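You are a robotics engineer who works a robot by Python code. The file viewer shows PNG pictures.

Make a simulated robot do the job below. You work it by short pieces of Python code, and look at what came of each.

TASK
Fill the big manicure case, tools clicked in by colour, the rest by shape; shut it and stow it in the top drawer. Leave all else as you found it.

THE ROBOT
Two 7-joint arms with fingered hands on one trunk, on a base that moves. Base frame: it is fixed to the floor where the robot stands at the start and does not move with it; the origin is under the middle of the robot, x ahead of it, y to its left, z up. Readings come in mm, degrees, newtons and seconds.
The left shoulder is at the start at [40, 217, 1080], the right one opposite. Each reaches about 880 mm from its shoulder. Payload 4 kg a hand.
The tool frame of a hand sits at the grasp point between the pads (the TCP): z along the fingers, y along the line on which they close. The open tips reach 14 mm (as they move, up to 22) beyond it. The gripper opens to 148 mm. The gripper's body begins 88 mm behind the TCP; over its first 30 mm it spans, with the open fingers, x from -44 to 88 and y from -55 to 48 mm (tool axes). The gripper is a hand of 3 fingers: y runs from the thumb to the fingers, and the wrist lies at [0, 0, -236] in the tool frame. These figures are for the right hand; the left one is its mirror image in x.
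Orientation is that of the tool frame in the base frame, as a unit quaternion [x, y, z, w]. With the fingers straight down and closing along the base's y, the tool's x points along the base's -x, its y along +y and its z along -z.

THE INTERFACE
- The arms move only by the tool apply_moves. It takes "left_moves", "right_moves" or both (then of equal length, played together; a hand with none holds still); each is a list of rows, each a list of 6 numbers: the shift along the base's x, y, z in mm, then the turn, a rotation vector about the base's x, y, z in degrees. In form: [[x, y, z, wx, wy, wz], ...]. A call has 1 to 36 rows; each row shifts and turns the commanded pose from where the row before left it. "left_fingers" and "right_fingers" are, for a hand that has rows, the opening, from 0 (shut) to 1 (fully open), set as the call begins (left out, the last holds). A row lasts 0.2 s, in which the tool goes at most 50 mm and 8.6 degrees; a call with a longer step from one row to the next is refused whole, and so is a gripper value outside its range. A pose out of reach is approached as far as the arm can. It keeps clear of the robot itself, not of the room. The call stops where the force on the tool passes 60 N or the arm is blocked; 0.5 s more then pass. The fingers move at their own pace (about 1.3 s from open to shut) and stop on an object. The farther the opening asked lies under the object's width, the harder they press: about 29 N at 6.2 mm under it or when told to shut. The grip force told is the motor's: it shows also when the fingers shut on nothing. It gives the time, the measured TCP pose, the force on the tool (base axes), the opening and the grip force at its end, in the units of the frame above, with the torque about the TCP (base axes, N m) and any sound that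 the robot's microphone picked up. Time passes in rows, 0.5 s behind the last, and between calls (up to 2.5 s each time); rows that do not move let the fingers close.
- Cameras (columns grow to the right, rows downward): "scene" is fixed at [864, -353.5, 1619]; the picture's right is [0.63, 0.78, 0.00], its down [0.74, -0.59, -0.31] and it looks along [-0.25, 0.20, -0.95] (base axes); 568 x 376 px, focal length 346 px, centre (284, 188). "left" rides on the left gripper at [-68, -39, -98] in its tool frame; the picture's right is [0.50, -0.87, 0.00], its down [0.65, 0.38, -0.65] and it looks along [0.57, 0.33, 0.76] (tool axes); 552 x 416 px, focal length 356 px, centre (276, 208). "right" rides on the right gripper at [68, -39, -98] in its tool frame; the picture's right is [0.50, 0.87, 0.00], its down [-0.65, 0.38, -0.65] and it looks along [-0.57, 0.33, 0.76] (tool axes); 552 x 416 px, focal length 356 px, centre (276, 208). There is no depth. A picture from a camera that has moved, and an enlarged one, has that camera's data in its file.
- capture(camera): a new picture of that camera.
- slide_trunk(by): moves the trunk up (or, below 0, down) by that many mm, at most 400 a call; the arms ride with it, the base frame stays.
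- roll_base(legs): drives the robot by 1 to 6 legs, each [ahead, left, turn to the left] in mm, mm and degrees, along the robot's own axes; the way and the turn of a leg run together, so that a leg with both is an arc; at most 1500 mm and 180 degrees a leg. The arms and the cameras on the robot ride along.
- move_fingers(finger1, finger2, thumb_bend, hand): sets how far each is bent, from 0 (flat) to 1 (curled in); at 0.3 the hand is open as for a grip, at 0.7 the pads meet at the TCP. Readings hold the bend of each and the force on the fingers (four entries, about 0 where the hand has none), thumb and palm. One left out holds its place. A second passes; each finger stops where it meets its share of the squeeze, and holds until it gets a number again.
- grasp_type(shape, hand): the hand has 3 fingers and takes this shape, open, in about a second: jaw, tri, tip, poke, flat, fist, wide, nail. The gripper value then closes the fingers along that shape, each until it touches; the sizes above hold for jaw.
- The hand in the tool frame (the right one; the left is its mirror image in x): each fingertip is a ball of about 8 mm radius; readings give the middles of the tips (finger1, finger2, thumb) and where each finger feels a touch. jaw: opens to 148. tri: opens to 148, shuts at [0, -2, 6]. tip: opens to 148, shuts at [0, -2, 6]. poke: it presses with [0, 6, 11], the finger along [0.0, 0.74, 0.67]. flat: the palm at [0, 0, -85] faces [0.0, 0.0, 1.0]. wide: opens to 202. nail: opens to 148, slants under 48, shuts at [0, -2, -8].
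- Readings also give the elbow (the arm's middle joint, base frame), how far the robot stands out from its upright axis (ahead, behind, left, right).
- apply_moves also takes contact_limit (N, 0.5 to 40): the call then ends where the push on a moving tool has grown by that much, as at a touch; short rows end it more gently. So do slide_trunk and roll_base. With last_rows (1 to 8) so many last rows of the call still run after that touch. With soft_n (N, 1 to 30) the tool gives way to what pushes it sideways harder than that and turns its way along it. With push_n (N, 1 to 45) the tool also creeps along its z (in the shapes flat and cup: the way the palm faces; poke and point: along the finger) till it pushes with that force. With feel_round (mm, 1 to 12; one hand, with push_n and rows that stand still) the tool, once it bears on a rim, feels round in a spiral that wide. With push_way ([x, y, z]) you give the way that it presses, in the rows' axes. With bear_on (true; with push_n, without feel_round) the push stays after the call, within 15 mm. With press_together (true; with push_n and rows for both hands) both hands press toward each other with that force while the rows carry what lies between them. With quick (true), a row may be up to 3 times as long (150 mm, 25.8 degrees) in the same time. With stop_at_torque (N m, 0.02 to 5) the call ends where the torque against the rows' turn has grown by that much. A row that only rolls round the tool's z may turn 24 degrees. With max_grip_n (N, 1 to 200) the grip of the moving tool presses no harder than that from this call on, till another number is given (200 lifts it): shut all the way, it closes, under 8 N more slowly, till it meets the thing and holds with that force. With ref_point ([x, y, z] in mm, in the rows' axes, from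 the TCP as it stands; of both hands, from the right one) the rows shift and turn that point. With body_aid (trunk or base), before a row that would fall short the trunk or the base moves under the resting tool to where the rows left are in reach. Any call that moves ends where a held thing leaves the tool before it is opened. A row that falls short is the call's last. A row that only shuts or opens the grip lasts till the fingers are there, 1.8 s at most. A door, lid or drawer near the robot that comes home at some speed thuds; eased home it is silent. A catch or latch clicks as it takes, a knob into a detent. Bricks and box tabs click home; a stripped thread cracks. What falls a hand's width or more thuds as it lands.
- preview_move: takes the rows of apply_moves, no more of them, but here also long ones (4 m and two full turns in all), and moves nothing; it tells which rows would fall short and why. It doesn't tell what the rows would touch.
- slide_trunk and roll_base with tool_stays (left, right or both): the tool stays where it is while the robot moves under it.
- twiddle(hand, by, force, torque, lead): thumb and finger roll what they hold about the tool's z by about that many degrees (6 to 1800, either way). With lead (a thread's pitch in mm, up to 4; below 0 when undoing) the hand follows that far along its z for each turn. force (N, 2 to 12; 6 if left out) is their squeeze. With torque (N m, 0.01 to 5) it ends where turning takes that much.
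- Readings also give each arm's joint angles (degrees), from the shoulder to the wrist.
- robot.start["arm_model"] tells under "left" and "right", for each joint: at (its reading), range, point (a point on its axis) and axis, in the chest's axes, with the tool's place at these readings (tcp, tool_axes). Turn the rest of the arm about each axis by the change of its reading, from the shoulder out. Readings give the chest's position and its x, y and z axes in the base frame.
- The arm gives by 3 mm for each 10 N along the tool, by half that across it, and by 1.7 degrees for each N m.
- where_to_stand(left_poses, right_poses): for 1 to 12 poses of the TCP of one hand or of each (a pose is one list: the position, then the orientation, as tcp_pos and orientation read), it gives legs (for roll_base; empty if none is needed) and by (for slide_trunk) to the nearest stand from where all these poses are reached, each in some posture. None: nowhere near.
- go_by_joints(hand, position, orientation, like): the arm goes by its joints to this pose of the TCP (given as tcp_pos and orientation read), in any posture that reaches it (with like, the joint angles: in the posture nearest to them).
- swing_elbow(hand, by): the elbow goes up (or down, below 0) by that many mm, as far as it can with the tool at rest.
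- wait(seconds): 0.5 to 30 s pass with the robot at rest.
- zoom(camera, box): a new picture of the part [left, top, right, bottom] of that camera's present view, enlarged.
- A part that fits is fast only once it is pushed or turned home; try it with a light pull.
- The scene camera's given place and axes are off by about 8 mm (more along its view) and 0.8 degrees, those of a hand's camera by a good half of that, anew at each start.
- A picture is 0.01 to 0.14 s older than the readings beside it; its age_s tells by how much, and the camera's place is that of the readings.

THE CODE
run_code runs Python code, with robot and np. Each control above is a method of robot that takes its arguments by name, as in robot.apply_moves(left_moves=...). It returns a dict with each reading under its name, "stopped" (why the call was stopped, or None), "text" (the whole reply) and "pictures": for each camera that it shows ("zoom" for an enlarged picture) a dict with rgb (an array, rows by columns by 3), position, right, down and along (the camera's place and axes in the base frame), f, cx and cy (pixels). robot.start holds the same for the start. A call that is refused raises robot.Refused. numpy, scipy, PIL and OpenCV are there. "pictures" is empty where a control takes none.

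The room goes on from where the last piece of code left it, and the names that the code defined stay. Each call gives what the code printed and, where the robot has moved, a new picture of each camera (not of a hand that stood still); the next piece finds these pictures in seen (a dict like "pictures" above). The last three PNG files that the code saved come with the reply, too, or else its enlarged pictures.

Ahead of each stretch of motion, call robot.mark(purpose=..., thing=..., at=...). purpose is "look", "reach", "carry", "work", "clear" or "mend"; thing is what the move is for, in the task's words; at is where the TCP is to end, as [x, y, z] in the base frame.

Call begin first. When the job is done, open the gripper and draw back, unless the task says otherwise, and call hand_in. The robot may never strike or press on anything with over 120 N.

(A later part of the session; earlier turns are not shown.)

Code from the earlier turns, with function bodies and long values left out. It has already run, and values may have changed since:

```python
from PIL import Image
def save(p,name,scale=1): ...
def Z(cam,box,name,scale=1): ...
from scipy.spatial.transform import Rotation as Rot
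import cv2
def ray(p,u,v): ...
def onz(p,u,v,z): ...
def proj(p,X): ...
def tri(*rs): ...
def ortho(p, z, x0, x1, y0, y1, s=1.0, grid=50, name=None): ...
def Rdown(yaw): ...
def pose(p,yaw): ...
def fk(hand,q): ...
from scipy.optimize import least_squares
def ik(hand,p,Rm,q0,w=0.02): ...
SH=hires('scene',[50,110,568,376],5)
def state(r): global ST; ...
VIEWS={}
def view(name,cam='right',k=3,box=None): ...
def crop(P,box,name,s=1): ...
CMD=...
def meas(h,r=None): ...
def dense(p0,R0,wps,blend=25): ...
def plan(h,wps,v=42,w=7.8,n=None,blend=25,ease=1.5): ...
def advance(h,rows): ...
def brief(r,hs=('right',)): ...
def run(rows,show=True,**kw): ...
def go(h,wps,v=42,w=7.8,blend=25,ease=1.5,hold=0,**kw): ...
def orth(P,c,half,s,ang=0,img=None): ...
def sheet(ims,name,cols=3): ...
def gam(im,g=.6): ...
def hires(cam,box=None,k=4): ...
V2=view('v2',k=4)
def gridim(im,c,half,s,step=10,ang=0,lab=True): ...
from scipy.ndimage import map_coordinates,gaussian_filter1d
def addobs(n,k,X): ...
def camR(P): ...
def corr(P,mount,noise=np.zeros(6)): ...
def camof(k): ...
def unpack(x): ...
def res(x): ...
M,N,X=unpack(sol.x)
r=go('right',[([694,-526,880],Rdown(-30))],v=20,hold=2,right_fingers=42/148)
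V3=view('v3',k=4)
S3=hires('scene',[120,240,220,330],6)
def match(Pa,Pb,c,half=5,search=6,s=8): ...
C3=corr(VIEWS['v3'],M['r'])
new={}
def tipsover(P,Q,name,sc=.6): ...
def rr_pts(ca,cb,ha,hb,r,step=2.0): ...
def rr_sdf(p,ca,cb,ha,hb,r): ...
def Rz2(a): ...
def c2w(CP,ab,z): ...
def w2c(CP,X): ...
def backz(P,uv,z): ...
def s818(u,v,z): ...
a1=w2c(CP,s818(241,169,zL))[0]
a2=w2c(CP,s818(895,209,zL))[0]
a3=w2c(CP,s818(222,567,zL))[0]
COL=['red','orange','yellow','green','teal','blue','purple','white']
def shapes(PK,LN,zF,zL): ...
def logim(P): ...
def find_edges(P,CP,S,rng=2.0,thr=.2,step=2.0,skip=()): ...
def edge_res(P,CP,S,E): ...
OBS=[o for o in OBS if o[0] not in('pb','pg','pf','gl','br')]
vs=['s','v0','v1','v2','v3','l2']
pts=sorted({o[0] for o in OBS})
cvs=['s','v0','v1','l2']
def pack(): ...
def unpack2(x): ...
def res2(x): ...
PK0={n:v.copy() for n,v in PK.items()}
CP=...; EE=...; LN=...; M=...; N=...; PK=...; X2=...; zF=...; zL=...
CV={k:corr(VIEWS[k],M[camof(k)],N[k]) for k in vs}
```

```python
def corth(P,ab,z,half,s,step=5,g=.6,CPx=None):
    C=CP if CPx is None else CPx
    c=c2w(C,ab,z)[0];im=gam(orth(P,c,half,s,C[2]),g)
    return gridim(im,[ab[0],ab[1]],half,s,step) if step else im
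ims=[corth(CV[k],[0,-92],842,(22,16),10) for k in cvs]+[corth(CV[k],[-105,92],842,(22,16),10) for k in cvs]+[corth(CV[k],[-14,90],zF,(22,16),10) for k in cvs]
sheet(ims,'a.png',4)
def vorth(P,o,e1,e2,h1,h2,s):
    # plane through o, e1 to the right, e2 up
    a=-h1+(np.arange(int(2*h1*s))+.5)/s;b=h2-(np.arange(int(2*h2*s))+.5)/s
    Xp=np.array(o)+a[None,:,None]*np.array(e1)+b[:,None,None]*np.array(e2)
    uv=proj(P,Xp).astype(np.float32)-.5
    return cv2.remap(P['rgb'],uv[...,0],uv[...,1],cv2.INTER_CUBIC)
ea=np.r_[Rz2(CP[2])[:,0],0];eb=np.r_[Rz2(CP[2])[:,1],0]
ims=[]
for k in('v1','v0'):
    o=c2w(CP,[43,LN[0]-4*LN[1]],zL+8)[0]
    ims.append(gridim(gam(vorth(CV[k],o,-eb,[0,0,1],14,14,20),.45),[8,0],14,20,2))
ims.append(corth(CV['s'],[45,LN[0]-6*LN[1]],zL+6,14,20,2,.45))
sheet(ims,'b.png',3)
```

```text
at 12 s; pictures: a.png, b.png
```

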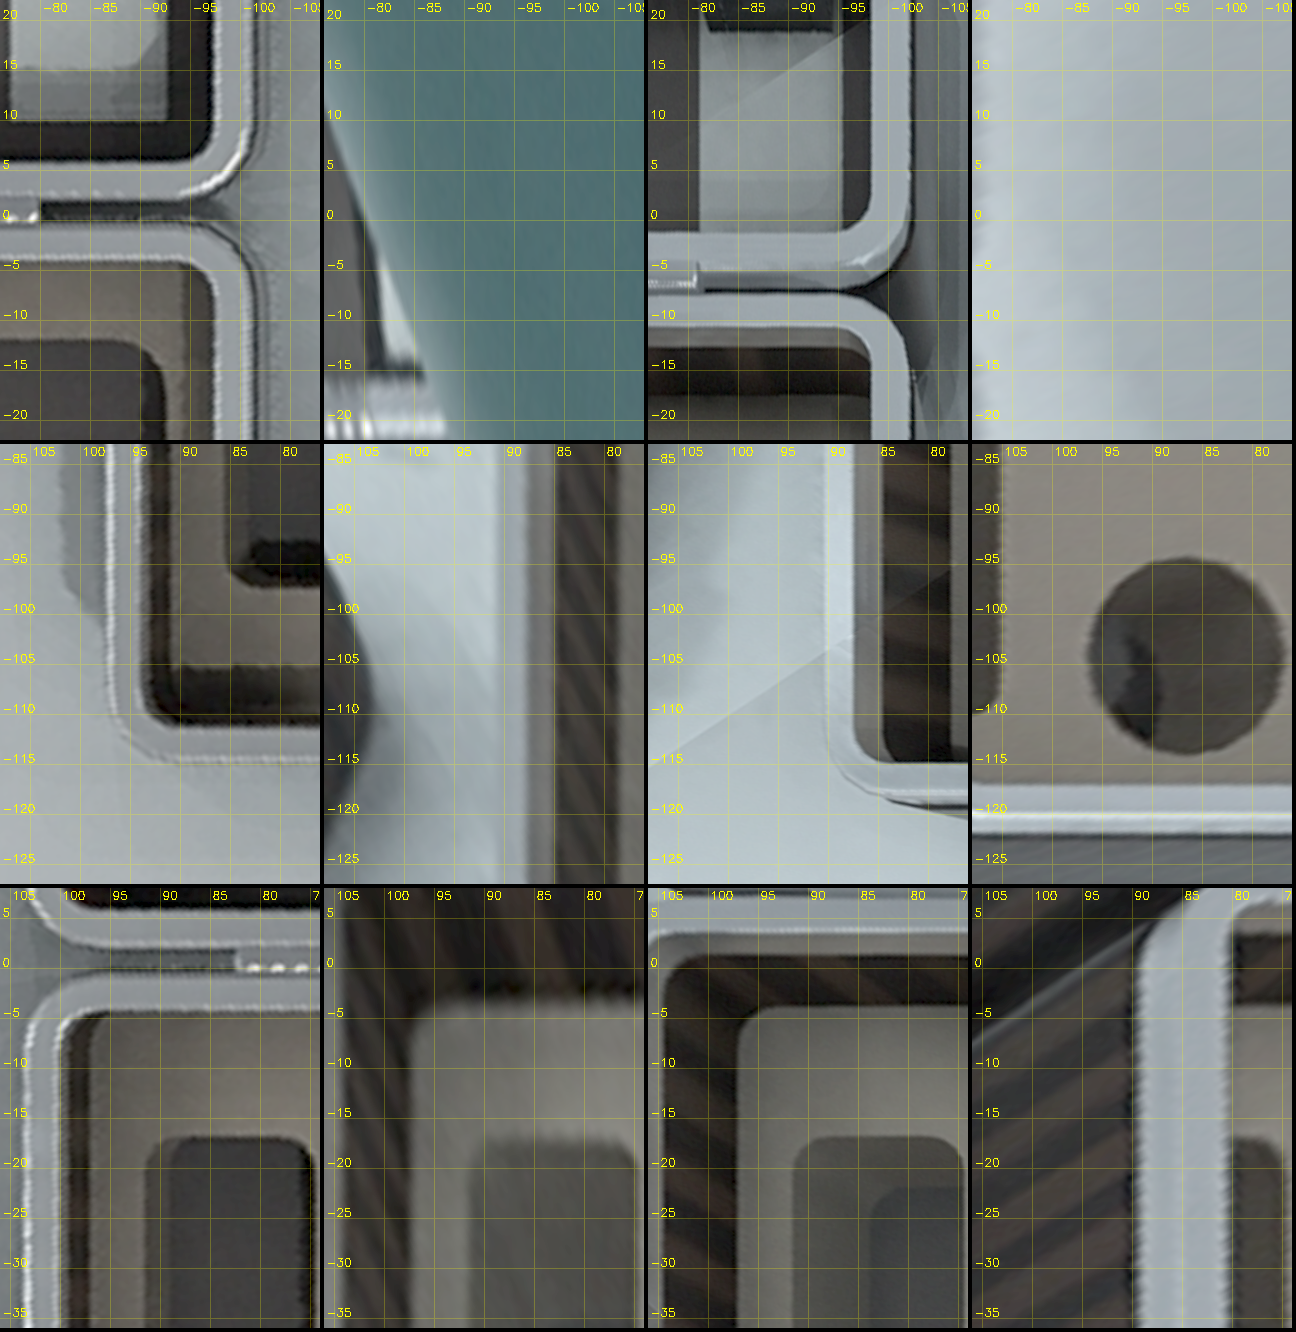

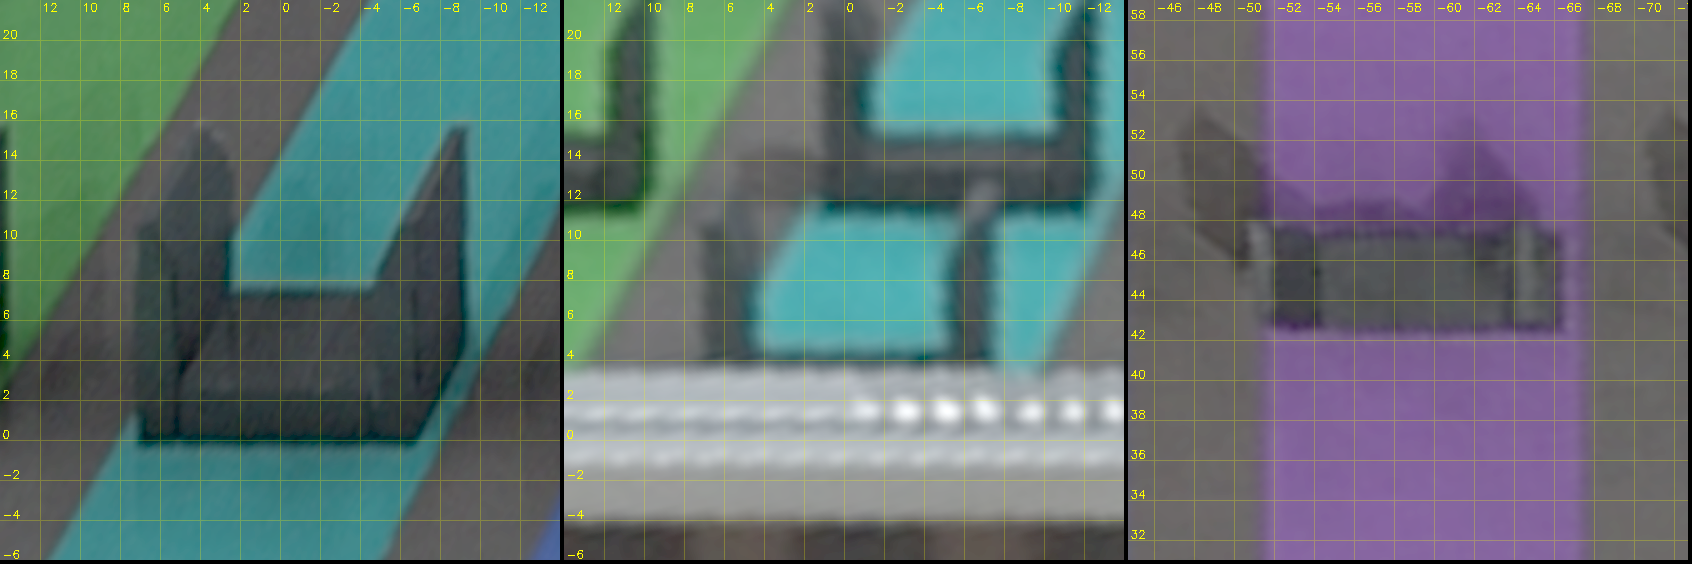

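```python
IT={'pumice':[694,-527,-30],'buffer':[669,-601,72.5],'bigclip':[776,-587,-8],'smallclip':[628,-592,66],'toe':[750,-549,-28],'brush':[680,-443,-4],'bottle':[712,-408,-20],'balm':[842,-591,0],'glue':[876,-509,0]}
HL={'pumice':(23,13),'buffer':(42,11),'bigclip':(41,8),'smallclip':(28,6),'toe':(19,8),'brush':(22,9),'bottle':(25,7),'balm':(16,16),'glue':(10,10)}
def iorth(P,n,z,s=6,m=8,step=5):
    x,y,a=IT[n];h=(HL[n][0]+m,HL[n][1]+m)
    return gridim(gam(orth(P,[x,y,z],h,s,a),.7),[0,0],h,s,step,ang=1e-9)
sheet([iorth(CV[k],n,838.3,8) for n in('pumice','toe','brush','bottle') for k in('s','v2')],'a.png',4)
sheet([iorth(CV[k],n,838.3,7) for n,ks in(('buffer',('s','v2')),('bigclip',('s','v2')),('smallclip',('s',))) for k in ks],'b.png',5)
```

```text
at 12 s; pictures: a.png, b.png
```

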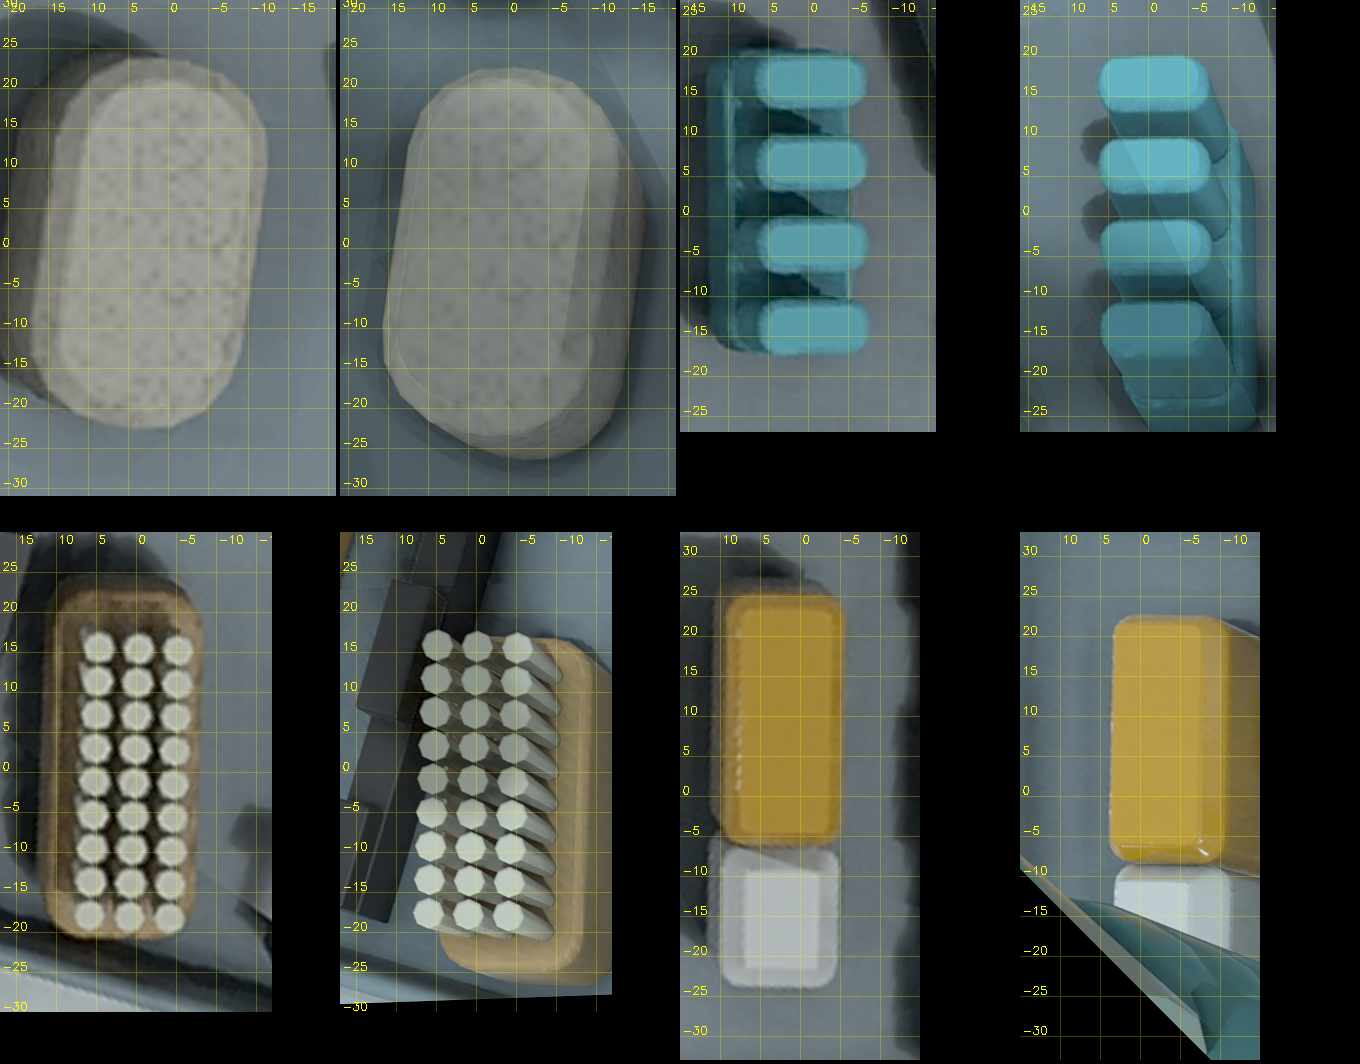

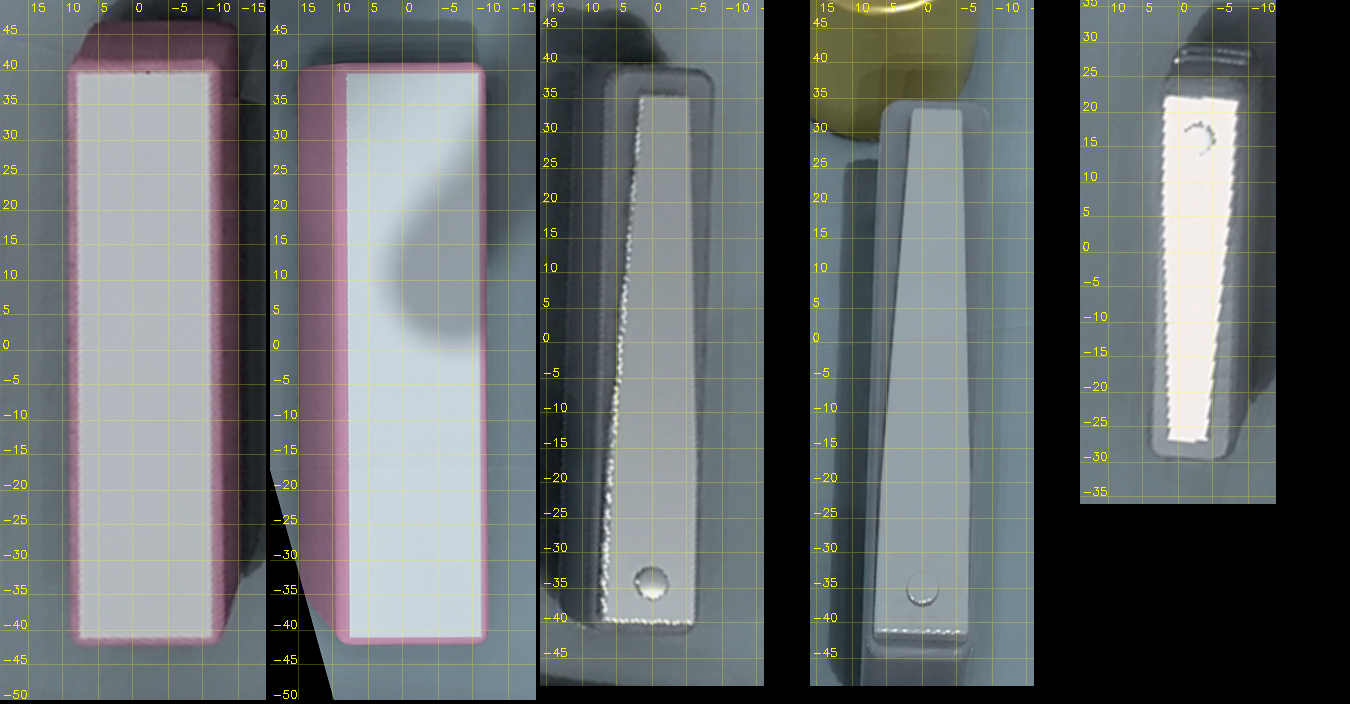

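```python
IT['pumice']=[695.2,-526.0,-34.5]
def tcp_for(xy,yaw,y0,x0=0,z=0):
    # TCP such that the point xy lies at tool (x0,y0)
    R=Rdown(yaw);p=np.array([xy[0],xy[1],0.])-R.apply([x0,y0,0]);p[2]=z;return p
robot.mark(purpose='reach',thing='pumice stone',at=tcp_for(IT['pumice'],-34.5,-4.3,z=843).tolist())
r=state(robot.grasp_type(shape='tip',hand='right'));print(r['right_fingertips'],r['right_bend'],r['right_finger_gap'])
r=go('right',[(tcp_for(IT['pumice'],-34.5,-4.3,z=864),Rdown(-34.5))],v=6,hold=2,right_fingers=46/148)
print(r['right_fingertips'],r['right_bend'])
V4=view('v4',k=4);C4=corr(V4,M['r'])
Image.fromarray(tipsover(V4,C4,'')).save('a.png')
def tipsw(r=None,P=None):
    r=r or ST;P=P or robot.capture(camera='right')['pictures']['right']
    Rc=camR(P);U,_,Vt=np.linalg.svd(Rc);Rc=U@Vt
    R=Rc@RCT.T;tcp=P['position']-R@np.array([68,-39,-98.])
    return tcp,Rot.from_matrix(R),tcp+np.array(r['right_fingertips'])@R.T
al=np.array([-.5663,.327,.7565]);rt=np.array([.5,.8660254,0]);al-=rt*(al@rt);al/=np.linalg.norm(al)
RCT=np.stack([rt,np.cross(al,rt),al],1)
for k in('v0','v1','v2','v3','v4'):
    P=VIEWS[k];print(k,np.degrees((Rot.from_matrix(camR(P)@RCT.T)*Rot.from_quat(P['quat']).inv()).as_rotvec()),P['position']-camR(P)@RCT.T@[68,-39,-98]-P['tcp'])
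print(tipsw())
```

```text
[[66.2, 37.8, 7.8], [-66.1, 37.3, 6.7], [-0.5, -81.7, 6.2]] [0.33, 0.33, 0.32] 141.1
right t 15.4 tcp [ 699.9 -521.3  863.7] err [ 2.26  1.16 -0.3 ] rot [0.03 0.11 0.06] F [-0.3, 0.0, 0.8] [-0.11, 0.05, -0.11] gap 45.9 grip 0.1 stopped None
  >> right joints allow a turn about the tool's z of: [60.0, -280.0]
[[22.5, 13.6, 5.5], [-22.6, 13.3, 5.3], [0.2, -32.6, 5.7]] [0.6, 0.6, 0.56]
v0 [ 0.02 -0.04  0.  ] [-0.14  0.42 -0.9 ]
v1 [0.03 0.03 0.07] [ 2.4   0.13 -0.97]
v2 [0.03 0.12 0.06] [ 1.56 -0.52  0.07]
v3 [0.03 0.1  0.02] [1.22 0.14 1.62]
v4 [-0.17 -0.02 -0.02] [-2.22 -0.55  0.98]
(array([ 697.68, -521.85,  864.69]), Rotation.from_matrix(array([[-0.82,  0.57, -0.  ],
                            [ 0.57,  0.82, -0.  ],
                            [-0.  , -0.  , -1.  ]])), array([[ 686.82, -497.92,  859.15],
       [ 723.83, -523.69,  859.36],
       [ 679.06, -548.63,  859.08]]))
at 15 s; pictures: scene, right, a.png
```

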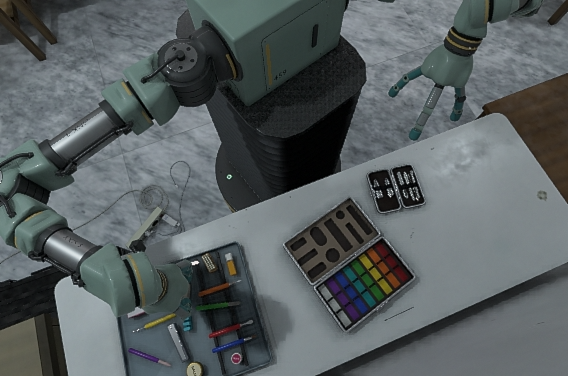

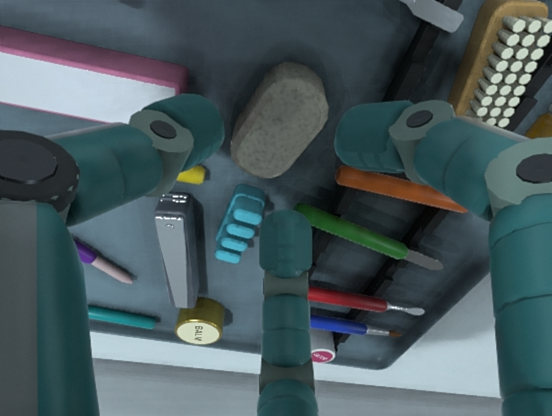

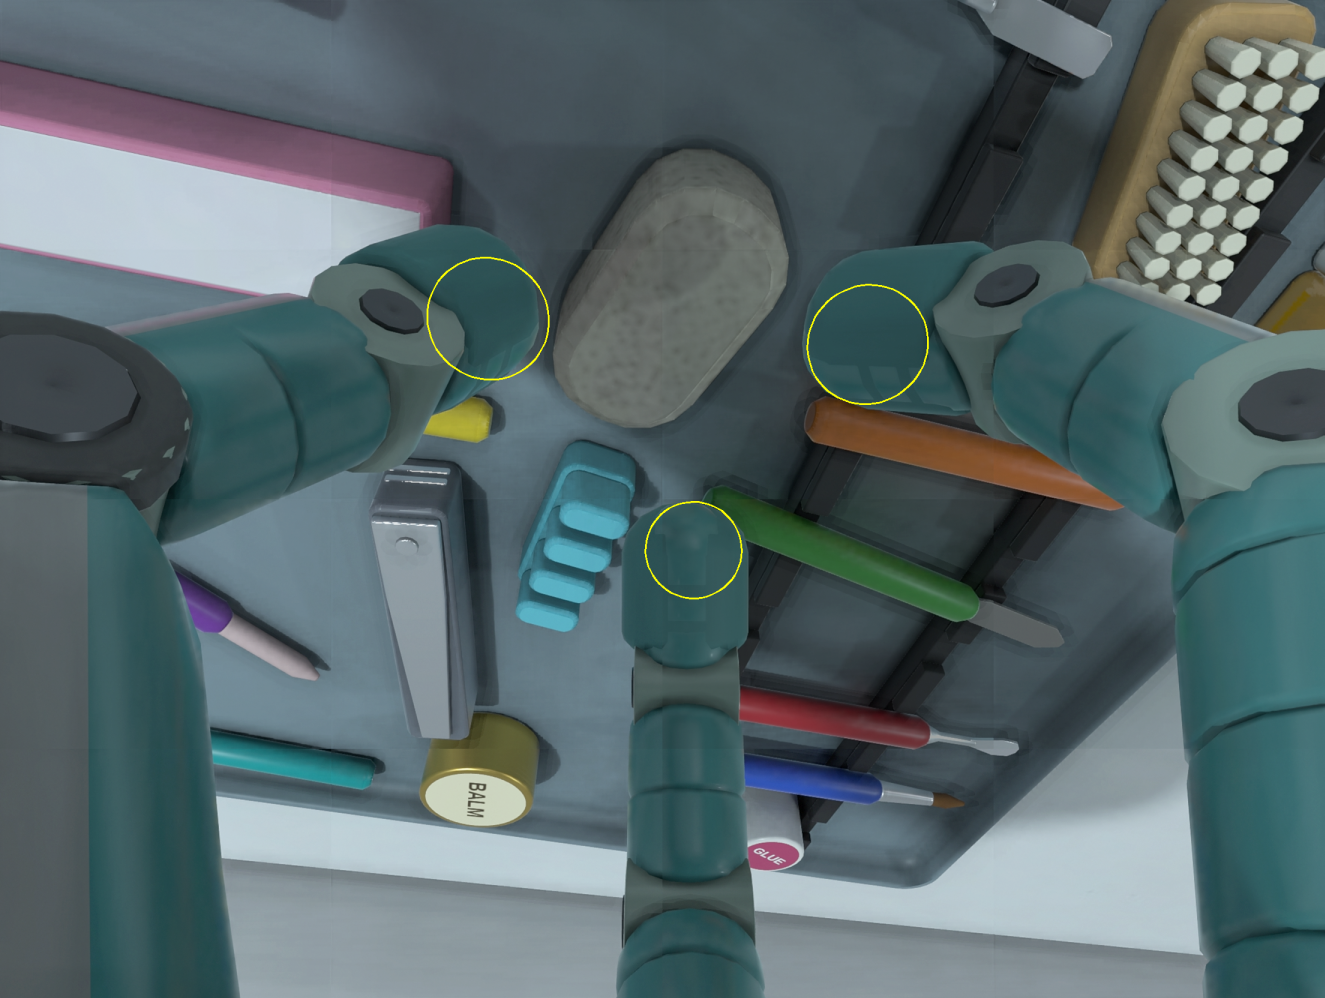

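```python
def camtcp(h='right'):
    P=robot.capture(camera=h)['pictures'][h];U,_,Vt=np.linalg.svd(camR(P));Rc=U@Vt
    if h=='right': R=Rc@RCT.T;return P['position']-R@np.array([68,-39,-98.]),Rot.from_matrix(R)
    Mx=np.diag([-1.,1,1]);T=Mx@RCT@np.diag([-1.,1,1]);R=Rc@T.T
    return P['position']-R@np.array([-68,-39,-98.]),Rot.from_matrix(R)
def brief(r,hs=('right',)):
    for h in hs:
        p,R=camtcp(h)
        print(h,'t',r['time_s'],'tcp',p,'err',p-CMD[h][0],'rot',np.degrees((R*CMD[h][1].inv()).as_rotvec()),'F',r.get(h+'_mean force',r[h+'_contact_force']),'gap',r[h+'_finger_gap'],'grip',r[h+'_grip_force'],'stopped',r['stopped'])
        print('   tips',r[h+'_fingertips'],'ff',r[h+'_finger forces'])
    known=('left_','right_','time_s','trunk travel','robot x','stands out','chest ','left joints allow','right joints allow')
    for l in r['text'].split('\n'):
        if not l.startswith(known) or 'touch' in l: print('  >>',l)
def run(rows,show=True,**kw):
    a={h+'_moves':np.round(np.asarray(q,float),4).tolist() for h,q in rows.items()}
    r=state(robot.apply_moves(**a,**kw))
    for h,q in rows.items():
        advance(h,q)
        if r['stopped'] or 'push_n' in kw or 'soft_n' in kw:
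            p,R=camtcp(h)
            keepR=np.degrees((R*CMD[h][1].inv()).magnitude())<1.0 and 'soft_n' not in kw
            CMD[h]=[p,CMD[h][1] if keepR else R]
    if show: brief(r,tuple(rows))
    return r
def grip(h,val,**kw): return run({h:np.zeros((1,6))},**{h+'_fingers':val},**kw)
pg=tcp_for(IT['pumice'],-34.5,-8,z=836.3)
r=go('right',[([pg[0],pg[1],854],None),(pg,None)],v=8,blend=5)
r=grip('right',0,max_grip_n=8)
G1=view('g1',k=4);Cg=corr(G1,M['r'])
Image.fromarray(tipsover(G1,Cg,'')).save('a.png')
```

```text
right t 17.1 tcp [ 700.63 -518.25  837.31] err [0.9  1.16 1.01] rot [-0.04 -0.   -0.08] F [0.2, -0.6, 0.1] gap 45.2 grip 0.1 stopped None
   tips [[25.6, 16.4, 5.7], [-26.6, 15.2, 6.0], [-0.2, -30.4, 6.2]] ff [0.1, 0.0, 0.0, 0.0, 0.0, 0.0]
right t 18.4 tcp [ 700.71 -518.44  837.19] err [0.98 0.96 0.89] rot [-0.02  0.01 -0.09] F [0.06, -0.11, 0.37] gap 32.6 grip 5.1 stopped None
   tips [[15.7, 11.0, 4.4], [-17.8, 12.5, 3.9], [-0.3, -24.3, 6.2]] ff [4.7, 5.1, 0.1, 0.0, 7.9, 0.0]
  >> right_touch: [[15.3, 7.2, 6.8], [-15.8, 6.4, 4.9], [0.1, -18.7, 6.0]]
at 18 s; pictures: scene, right, a.png
```

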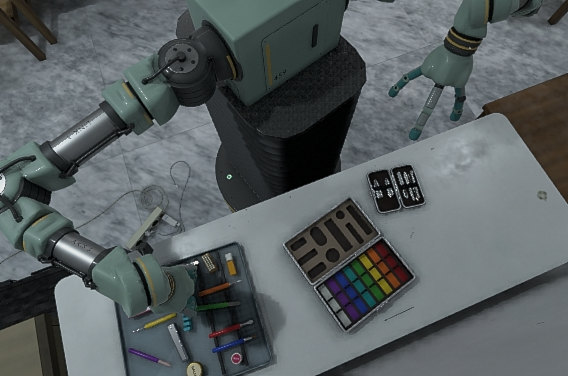

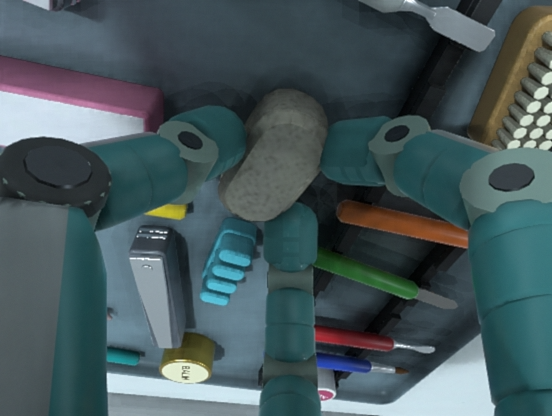

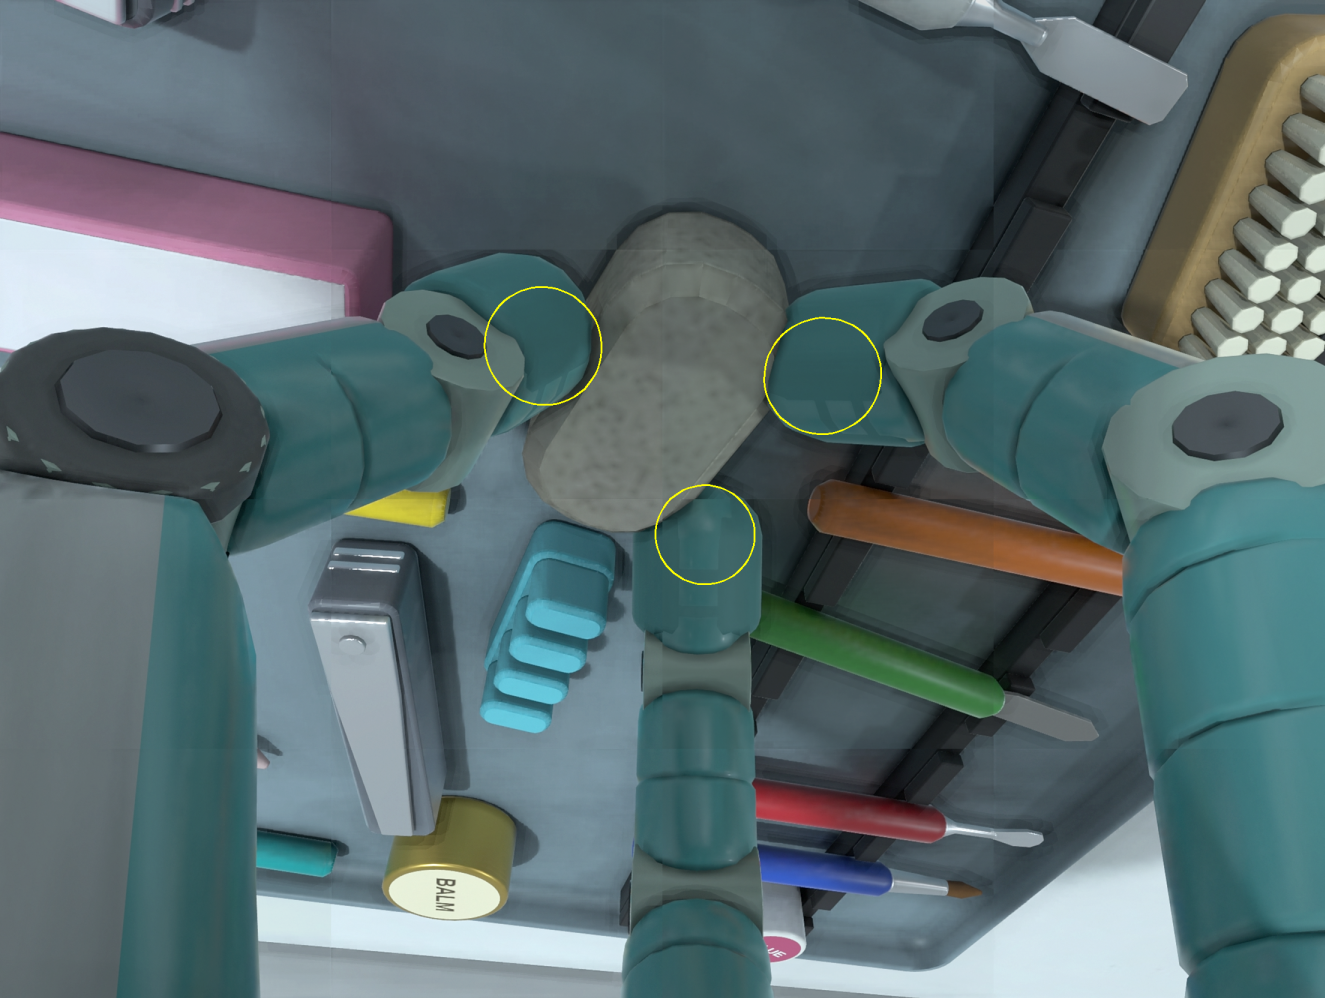

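```python
from scipy.spatial import ConvexHull
def ring(ha,hb,r,z,ca=0,cb=0,n=6):
    r=max(min(r,ha,hb),0.01);P=[]
    for k,(sa,sb) in enumerate(((1,1),(-1,1),(-1,-1),(1,-1))):
        for t in (k+np.linspace(0,1,n+1))*np.pi/2: P.append((ca+sa*(ha-r)+r*np.cos(t),cb+sb*(hb-r)+r*np.sin(t),z))
    return np.array(P)
def prism(ha,hb,r,h,ct=0,cb_=0,z0=0,ca=0,ctz=None):
    ctz=ct if ctz is None else ctz
    return np.vstack([ring(ha-cb_,hb-cb_,r-cb_,z0,ca),ring(ha,hb,r,z0+cb_,ca),ring(ha,hb,r,z0+h-ctz,ca),ring(ha-ct,hb-ct,r-ct,z0+h,ca)])
def T_(x,y,z,yaw): return (np.array([x,y,z],float),Rot.from_euler('z',yaw,degrees=True))
def Tap(T,Pm): return T[0]+T[1].apply(Pm)
def Tmul(A,B): return (Tap(A,B[0]),A[1]*B[1])
def Tinv(A): return (-A[1].inv().apply(A[0]),A[1].inv())
def Tcam(P): return (np.array(P['position']),Rot.from_matrix(camR(P)))
def Td(T,d,c=np.zeros(3)):
    R=Rot.from_rotvec(np.radians(d[3:]));cw=Tap(T,c);return (cw+R.apply(T[0]-cw)+d[:3],R*T[1])
def Tstr(T): return '%s ypr %s'%(T[0],T[1].as_euler('ZYX',degrees=True))
def samples(P,T,model,step=1.0):
    # returns list of (part, i, j, t)
    out=[]
    for pi,(kind,V) in enumerate(model):
        uv=proj(P,Tap(T,V))
        idx=ConvexHull(uv).vertices if kind=='hull' else np.arange(len(V))
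        prs=list(zip(idx,np.roll(idx,-1)))
        if kind=='line': prs=prs[:-1]
        for i,j in prs:
            L=np.linalg.norm(V[i]-V[j])
            if L<.3: continue
            n=max(1,int(L/step))
            out+=[(pi,i,j,t) for t in (np.arange(n)+.5)/n]
    return out
def spts(model,S): return np.array([model[p][1][i]*(1-t)+model[p][1][j]*t for p,i,j,t in S]),np.array([model[p][1][j]-model[p][1][i] for p,i,j,t in S])
def fimg(P):
    if 'fl' not in P: P['fl']=np.sqrt(cv2.GaussianBlur(P['rgb'].astype(np.float32),(0,0),1.0)+2)
    return P['fl']
def search(P,T,model,rng,mask=None,thr=.25):
    S=samples(P,T,model);A,D=spts(model,S);W=Tap(T,A);uv=proj(P,W);d=proj(P,Tap(T,A+D/np.linalg.norm(D,axis=1)[:,None]*.01))-uv
    n=np.c_[d[:,1],-d[:,0]];n/=np.linalg.norm(n,axis=1)[:,None]
    sc=P['f']/np.linalg.norm(W-P['position'],axis=1)
    t=np.linspace(-rng-.3,rng+.3,int((2*rng+.6)/.04)+1);q=uv[:,None]+n[:,None]*(t[None,:,None]*sc[:,None,None]);F=fimg(P)
    I=np.stack([map_coordinates(F[...,c],[q[...,1]-.5,q[...,0]-.5],order=1,mode='nearest') for c in range(3)],-1)
    G=np.linalg.norm(gaussian_filter1d(I,2.5,axis=1,order=1,mode='nearest'),axis=2)*8
    j=(G*np.exp(-(t/(1.5*rng))**2)).argmax(1);ar=np.arange(len(S));f=q[ar,j]
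    ok=(G[ar,j]>thr)&(np.abs(t[j])<rng)&(f[:,0]>3)&(f[:,1]>3)&(f[:,0]<F.shape[1]-3)&(f[:,1]<F.shape[0]-3)
    if mask is not None: ok&=~mask[np.clip(uv[:,1].astype(int),0,F.shape[0]-1),np.clip(uv[:,0].astype(int),0,F.shape[1]-1)]
    return [s for s,o in zip(S,ok) if o],f[ok],n[ok],sc[ok]
def fingermask(P,dil=14):
    h=cv2.cvtColor(cv2.GaussianBlur(P['rgb'],(0,0),2),cv2.COLOR_RGB2HSV)
    m=((h[...,0]>=86)&(h[...,0]<=99)&(h[...,1]>125)).astype(np.uint8)
    m=cv2.morphologyEx(m,cv2.MORPH_OPEN,np.ones((15,15),np.uint8))
    return cv2.dilate(m,np.ones((2*dil+1,2*dil+1),np.uint8))>0
def fit(Ps,T,mf,par=(),sig=(5,5,.001,.001,.001,5),psig=None,rngs=(1.5,.7,.4),masks=None,c=np.zeros(3),verbose=True):
    sig=np.array(sig,float);par=np.array(par,float);par0=par.copy();x=np.r_[np.zeros(6),par];psig=np.ones(len(par)) if psig is None else np.array(psig,float)
    for rng in rngs:
        Tc=Td(T,x[:6],c);m=mf(*x[6:]);E=[search(P,Tc,m,rng,None if masks is None else masks[i]) for i,P in enumerate(Ps)]
        def raw(x):
            Tc=Td(T,x[:6],c);m=mf(*x[6:]);return np.concatenate([((proj(P,Tap(Tc,spts(m,S)[0]))-f)*n).sum(1)/sc for P,(S,f,n,sc) in zip(Ps,E) if len(S)])
        s0=max(.1,rng/4)
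        def fn(x):
            e=raw(x)/s0;return np.r_[np.sign(e)*np.sqrt(np.log1p(e*e))*.6,x[:6]/sig,(x[6:]-par0)/psig]
        x=least_squares(fn,x,x_scale=np.r_[np.minimum(sig,1),np.minimum(psig,1)],max_nfev=30).x
    e=raw(x);Tc=Td(T,x[:6],c)
    if verbose: print('fit',Tstr(Tc),'d',x[:6],'par',x[6:],'n',len(e),'med %.2f'%np.median(np.abs(e)))
    return Tc,x[6:]
def overlay(P,items,c=None,half=35,size=640,g=.7):
    # items: list of (T,model,colour)
    c=items[0][0][0] if c is None else c
    uv=proj(P,c);sc=P['f']/np.linalg.norm(c-P['position']);k=size/(2*half*sc)
    Mx=np.array([[k,0,size/2-k*uv[0]+.5*k-.5],[0,k,size/2-k*uv[1]+.5*k-.5]]);im=gam(cv2.warpAffine(P['rgb'],Mx,(size,size),flags=cv2.INTER_CUBIC),g)
    im=np.ascontiguousarray(im)
    for T,model,col in items:
        A,_=spts(model,samples(P,T,model,step=half/45));q=(proj(P,Tap(T,A))-uv)*k+size/2-.5
        for a in q: cv2.circle(im,(int(round(a[0]*8)),int(round(a[1]*8))),7,col,-1,cv2.LINE_AA,3)
    return im
ZT=818.0
mpum=lambda ha,hb,r,h,ct,cz,cb:[('hull',prism(ha,hb,r,h,ct,cb,ctz=cz))]
CV['v3']=corr(V3,M['r'],N['v3']);CV['v4']=C4
Tp,pp=fit([CV['s'],CV['v2'],CV['v3']],T_(695.2,-526,ZT,-34.5),mpum,(23,13,12,20.5,3,3,1),sig=(5,5,.001,.001,.001,5),psig=(1,1,1,.3,1,1,1))
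mk=fingermask(Cg)
Tg,_=fit([Cg],Tp,lambda:mpum(*pp),masks=[mk],rngs=(2.5,1.2,.6,.4))
Y=(255,255,0);RD=(255,60,60)
sheet([overlay(CV[k],[(Tp,mpum(*pp),Y)],Tap(Tp,[0,0,10]),30,500) for k in('s','v3','v4')]+[overlay(Cg,[(Tg,mpum(*pp),Y)],Tap(Tp,[0,0,10]),30,500)],'a.png',2)
```

```text
fit [ 695.15 -525.77  818.  ] ypr [-38.41   0.     0.  ] d [-0.05  0.23  0.    0.    0.   -3.91] par [23.15 13.39 11.72 20.54  3.    2.6   1.2 ] n 456 med 0.06
fit [ 696.22 -523.85  818.  ] ypr [-36.76   0.     0.  ] d [ 1.06  1.92 -0.    0.   -0.    1.65] par [] n 86 med 0.06
at 18 s; pictures: a.png
```

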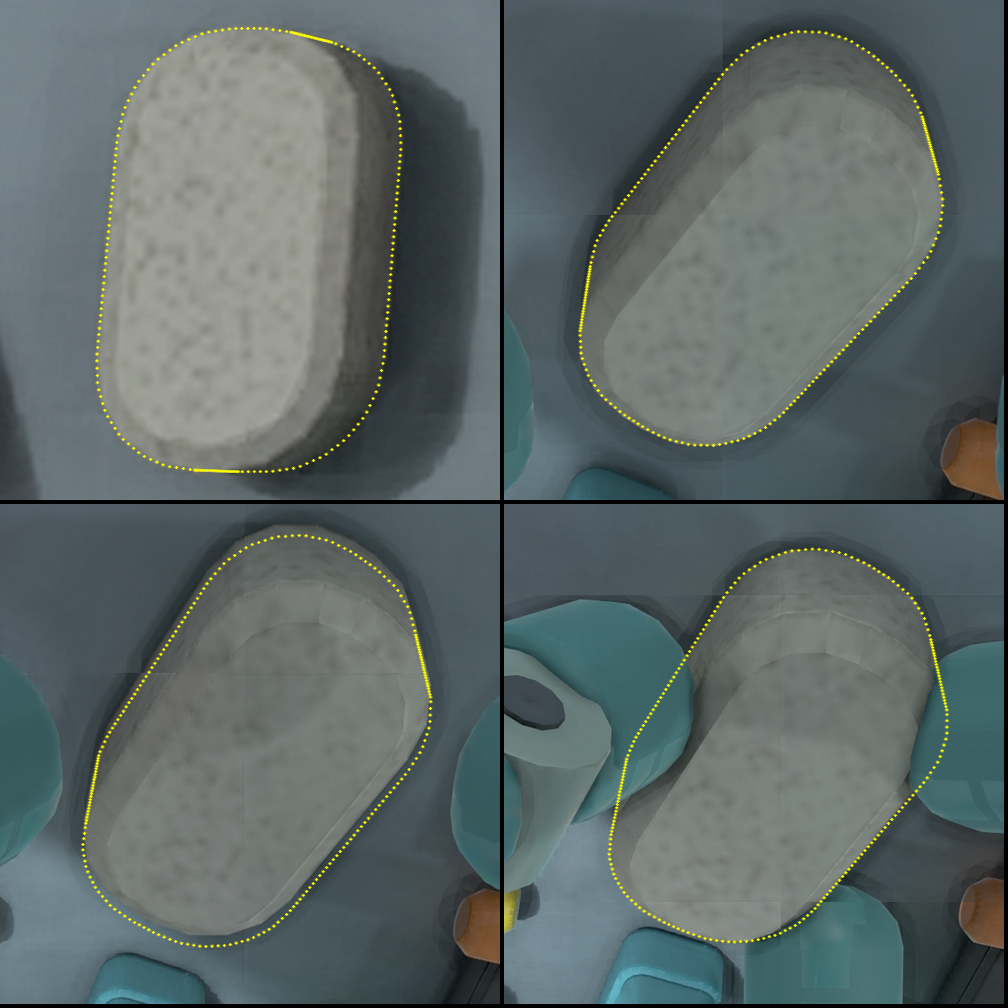

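```python
def s808(u,v,z): return backz(CV['s'],proj(SH,[960-v/3,-340-u/3,808]),z)[0]
def mrod(L,r,ch=1.2):
    th=np.linspace(0,2*np.pi,24,endpoint=False)
    return [('hull',np.vstack([np.c_[np.full(24,x),q*np.cos(th),q*np.sin(th)] for x,q in((-L/2,r-ch),(-L/2+ch,r),(L/2-ch,r),(L/2,r-ch))]))]
OBJ={}
rods={'blue':((586,341),(386,271),829.2),'red':((554,428),(353,356),829.2),'green':((522,622),(339,514),829.5),'orange':((458,683),(258,612),829.2),'white':((600,987),(413,903),824.5),'yellow':((643,678),(848,736),822.9),'purple':((997,686),(882,512),822.9)}
ends={n:(s808(*a,z),s808(*b,z)) for n,(a,b,z) in rods.items()}
ends['teal']=(backz(CV['v2'],np.array([508,672])/.65,822.9)[0],backz(CV['v2'],np.array([288,623])/.65,822.9)[0])
CV['v2']=corr(V2,M['r'],N['v2']);mk2=fingermask(CV['v2'])
for n,(a,b) in ends.items():
    d=b-a;T0=T_(*((a+b)/2),np.degrees(np.arctan2(d[1],d[0])));print(n,end=' ')
    Ps=[CV['s']] if n=='white' else ([CV['v2']] if n=='teal' else [CV['s'],CV['v2']])
    one=n in('white','teal')
    T,p=fit(Ps,T0,mrod,(np.linalg.norm(d),4.7),sig=(3,3,.01 if one else 2,.01 if one else 2,.01 if one else 2,3),psig=(2,.5),rngs=(1.5,.8,.4))
    OBJ[n]=dict(T=T,m=mrod(*p),par=p)
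OBJ['pumice']=dict(T=Tp,m=mpum(*pp),par=pp)
mbox=lambda ha,hb,r,h,ct,cb:[('hull',prism(ha,hb,r,h,ct,cb))]
mcyl=lambda r,h,ct,cb:[('hull',prism(r,r,r,h,ct,cb))]
mbuf=lambda ha,hb,r,h,ct,cb,wa,wb:[('hull',prism(ha,hb,r,h,ct,cb)),('loop',ring(wa,wb,.01,h,n=1))]
for n,T0,mf,p0,ps in [('buffer',T_(669.9,-601.9,ZT,72.5),mbuf,(41.8,10.8,2,20.4,.6,.6,40.3,9.3),(1,1,.5,.4,.3,.3,1,1)),('balm',T_(842,-591,ZT,0),mcyl,(15.6,19,.8,.6),(1,.5,.3,.3)),('glue',T_(876.3,-508.7,ZT,0),mcyl,(10.1,20.5,.8,.6),(1,.5,.3,.3))]:
    print(n,end=' ');T,p=fit([CV['s'],CV['v2']],T0,mf,p0,sig=(3,3,.3,.001,.001,3 if n=='buffer' else .001),psig=ps)
    OBJ[n]=dict(T=T,m=mf(*p),par=p)
its=[(o['T'],o['m'],Y) for o in OBJ.values()]
sheet([overlay(CV['v2'],its,np.array([770,-560,825.]),135,1000)],'a.png',1)
```

```text
blue fit [ 846.09 -509.08  828.74] ypr [69.76  0.04 -0.02] d [ 0.08  0.21 -0.46 -0.05 -0.01 -1.01] par [68.55  4.56] n 320 med 0.03
red fit [ 818.02 -498.72  828.81] ypr [69.78  0.1   1.46] d [ 0.19  0.04 -0.39  0.41  1.4  -0.55] par [68.45  4.59] n 320 med 0.04
green fit [ 760.19 -491.33  828.99] ypr [58.09 -0.18  1.13] d [ 0.13  0.08 -0.51  0.74  0.88 -1.36] par [68.57  4.52] n 320 med 0.03
orange fit [ 733.77 -467.82  828.94] ypr [69.79 -0.01  0.47] d [-0.1  -0.06 -0.26  0.17  0.43 -0.62] par [68.67  4.56] n 320 med 0.02
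white fit [ 634.34 -517.96  824.5 ] ypr [64.73 -0.   -0.  ] d [ 0.13 -0.02 -0.    0.   -0.   -0.97] par [66.58  4.52] n 154 med 0.02
yellow fit [ 713.1  -596.93  822.23] ypr [-106.69    0.02   -0.23] d [ 0.11  0.18 -0.67  0.09  0.21 -0.86] par [69.21  4.45] n 317 med 0.02
purple fit [ 749.32 -661.37  822.03] ypr [33.19  0.32  1.04] d [ 0.49 -0.2  -0.87  0.69  0.84 -0.58] par [69.34  4.4 ] n 310 med 0.02
teal fit [ 834.58 -657.2   822.9 ] ypr [-113.6   -0.     0. ] d [-0.24  0.46 -0.   -0.    0.   -2.15] par [70.32  4.76] n 153 med 0.06
buffer fit [ 670.32 -602.22  818.01] ypr [72.73  0.    0.  ] d [ 0.42 -0.32  0.01  0.    0.    0.23] par [41.79 10.83  1.93 20.18  1.19  0.73 40.37  9.5 ] n 882 med 0.04
balm fit [ 841.3  -590.65  817.64] ypr [-0.  0. -0.] d [-0.7   0.35 -0.36 -0.    0.   -0.  ] par [15.78 18.6   1.04  0.39] n 186 med 0.08
glue fit [ 876.37 -508.67  817.96] ypr [ 0. -0. -0.] d [ 0.07  0.03 -0.04 -0.   -0.    0.  ] par [10.53 20.68  0.78  0.55] n 171 med 0.03
at 18 s; pictures: a.png
```

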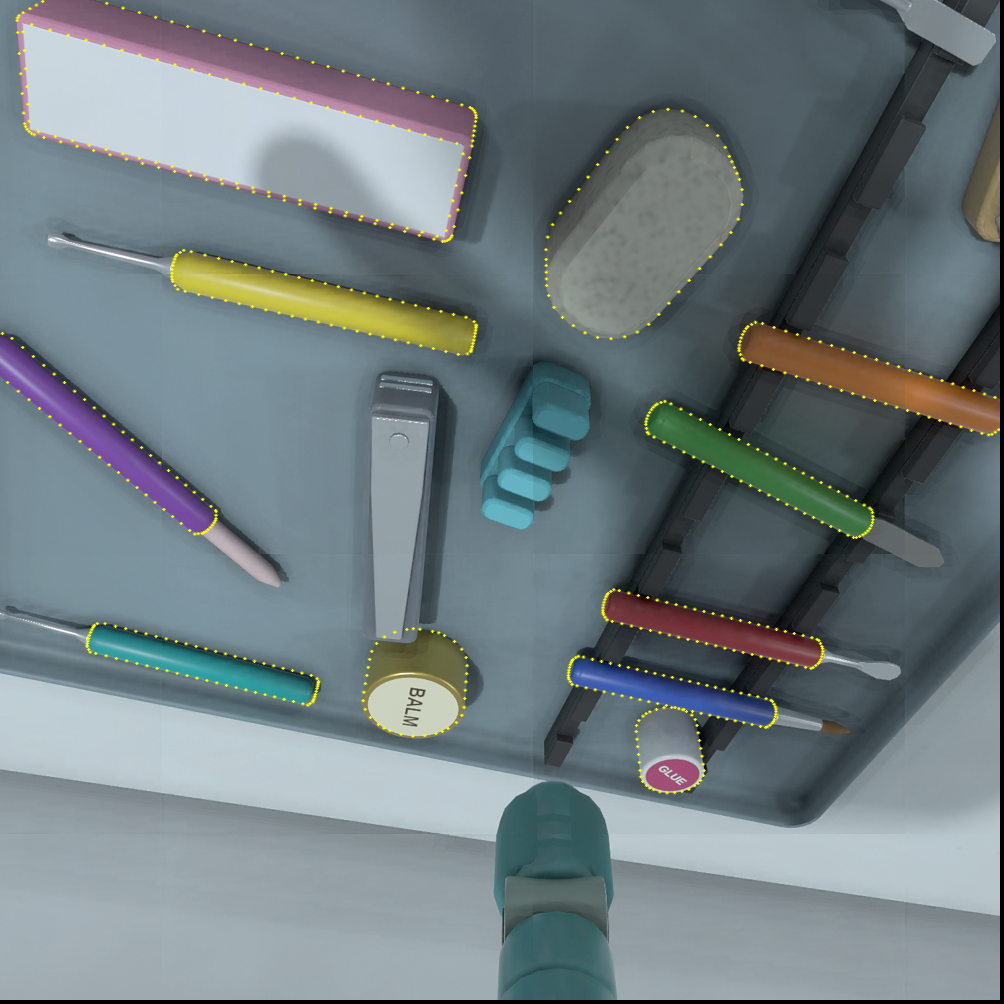

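```python
def movecam(P,T):  # world correction T was fitted -> move the camera by its inverse
    Ti=Tinv(T);Q=dict(P);Q['position']=Tap(Ti,P['position']);Q['right'],Q['down'],Q['along']=(Ti[1].as_matrix()@camR(P)).T;return Q
def loc_tray(P,skip=(),mask=None,rngs=(2,1,.5)):
    m=[(k,Tap(o['T'],V)) for n,o in OBJ.items() if n not in skip and o.get('on',1) and ((Tap(o['T'],o['m'][0][1])-P['position'])@P['along']).min()>30 for k,V in o['m']]
    T,_=fit([P],T_(0,0,0,0),lambda:m,sig=(1,1,1,.12,.12,.12),c=P['position'],masks=[fingermask(P) if mask is None else mask],rngs=rngs,verbose=False)
    Q=movecam(P,T);print('loc tray',Q['position']-P['position'],np.degrees(T[1].as_rotvec()));return Q
def loc_case(P,skip=(),rngs=(2.5,1,.5),mask=None):
    S=shapes(PK,LN,zF,zL);x=np.zeros(6);mask=fingermask(P) if mask is None else mask
    def Q(x): return movecam(P,Td(T_(0,0,0,0),x,P['position']))
    for rng in rngs:
        E=find_edges(Q(x),CP,S,rng,skip=skip,step=1.5)
        E={n:uv[~mask[uv[:,1].astype(int),uv[:,0].astype(int)]] for n,uv in E.items()};E={n:u for n,u in E.items() if len(u)}
        s0=max(.1,rng/4)
        def fn(x):
            e=edge_res(Q(x),CP,S,E)/s0;return np.r_[np.sign(e)*np.sqrt(np.log1p(e*e))*.6,x/[1.5,1.5,1.5,.2,.2,.2]]
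        x=least_squares(fn,x,max_nfev=30).x
    e=edge_res(Q(x),CP,S,E);print('loc case',Q(x)['position']-P['position'],x[3:],'n',len(e),'med %.2f'%np.median(np.abs(e)));return Q(x)
TCN=(np.array([68,-39,-98.]),Rot.from_matrix(RCT))
def TCT(): return Tmul(TCN,(M['r'][:3],Rot.from_rotvec(np.radians(M['r'][3:]))))
def Ttool(Q): return Tmul(Tcam(Q),Tinv(TCT()))
C4=loc_tray(corr(V4,M['r']));Cg=loc_tray(corr(G1,M['r']),skip=['pumice'])
print('tool-cmd',Ttool(Cg)[0]-CMD['right'][0])
Tg3,_=fit([Cg],Tg,lambda:mpum(*pp),masks=[mk],rngs=(1,.6,.4))
Tg6,_=fit([Cg],Tg,lambda:mpum(*pp),masks=[mk],rngs=(1,.6,.4),sig=(2,2,.5,2,2,2),c=np.array([0,0,12.]))
HELD=Tmul(Tinv(Ttool(Cg)),Tg3);print(Tstr(HELD))
def pocketT(n,dz,flip=0):
    v=PK[n];p=c2w(CP,v[:2],zF+dz)[0];return T_(*p,CP[2]+(90 if v[3]>v[2]+1 else 0)+flip)
def cmd_for(Titem,Q,held=None):
    # commanded pose that brings the held thing to Titem, given the located camera Q at the present command
    want=Tmul(Titem,Tinv(HELD if held is None else held));now=Ttool(Q);p,R=CMD['right']
    return p+(want[0]-now[0]),(want[1]*now[1].inv())*R
pt,Rt=cmd_for(pocketT('pumice',5),Cg);p0=CMD['right'][0]
robot.mark(purpose='carry',thing='pumice stone',at=pt.tolist())
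r=go('right',[(p0+[0,0,48],None),([pt[0],pt[1],pt[2]+42],Rt),(pt,Rt)],v=36,blend=24,ease=2.5,hold=1)
H1=view('h1',k=4);Ch=loc_case(corr(H1,M['r']))
print('tool-cmd',Ttool(Ch)[0]-CMD['right'][0])
Th=Tmul(Ttool(Ch),HELD);print(Tstr(Th));mk=fingermask(Ch)
Th6,_=fit([Ch],Th,lambda:mpum(*pp),masks=[mk],rngs=(1,.6,.4),sig=(1,1,.5,1,1,1),c=np.array([0,0,12.]))
def pocketM(n): v=PK[n];return [('loop',ring(max(v[2:4]),min(v[2:4]),v[4],0))]
sheet([overlay(Ch,[(Th,mpum(*pp),Y),(pocketT('pumice',0),pocketM('pumice'),RD)],Tap(Th,[0,0,10]),35,700)],'a.png',1)
```

```text
loc tray [ 0.61 -0.05  0.92] [-0.04  0.12  0.06]
loc tray [ 0.34 -0.7   0.91] [ 0.05  0.03 -0.07]
tool-cmd [1.38 0.28 1.85]
fit [ 697.02 -524.55  818.  ] ypr [-36.91   0.     0.  ] d [ 0.81 -0.69  0.    0.   -0.   -0.15] par [] n 84 med 0.09
fit [ 697.01 -524.46  818.67] ypr [-36.29  -0.86   1.34] d [ 0.48 -0.73  0.66  0.57 -1.49  0.48] par [] n 85 med 0.05
[ 0.32 -6.77 20.16] ypr [-177.61   -0.07 -179.96]
right t 21.3 tcp [ 774.02 -244.94  888.53] err [-0.52  1.46  0.4 ] rot [-0.02  0.07 -0.01] F [0.0, -1.1, -0.2] gap 17.3 grip 0.2 stopped stopped in row 13 (right hand): the held thing left the tool; the commanded pose is now the measured one
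   tips [[13.0, 9.0, 6.1], [-13.0, 8.3, 6.7], [-0.3, -15.7, 5.8]] ff [0.0, 0.0, 0.0, 0.1, 0.0, 0.0]
  >> stopped in row 13 (right hand): the held thing left the tool; the commanded pose is now the measured one
loc case [0.21 0.99 0.28] [-0.07 -0.04  0.05] n 808 med 0.04
tool-cmd [ 0.39  0.93 -0.76]
[ 773.87 -252.27  867.25] ypr [-7.99  0.24 -0.25]
fit [ 772.73 -252.34  867.2 ] ypr [-7.9   0.33 -0.37] d [-1.11 -0.05 -0.05 -0.11  0.11  0.08] par [] n 20 med 0.11
at 22 s; pictures: scene, right, a.png
```

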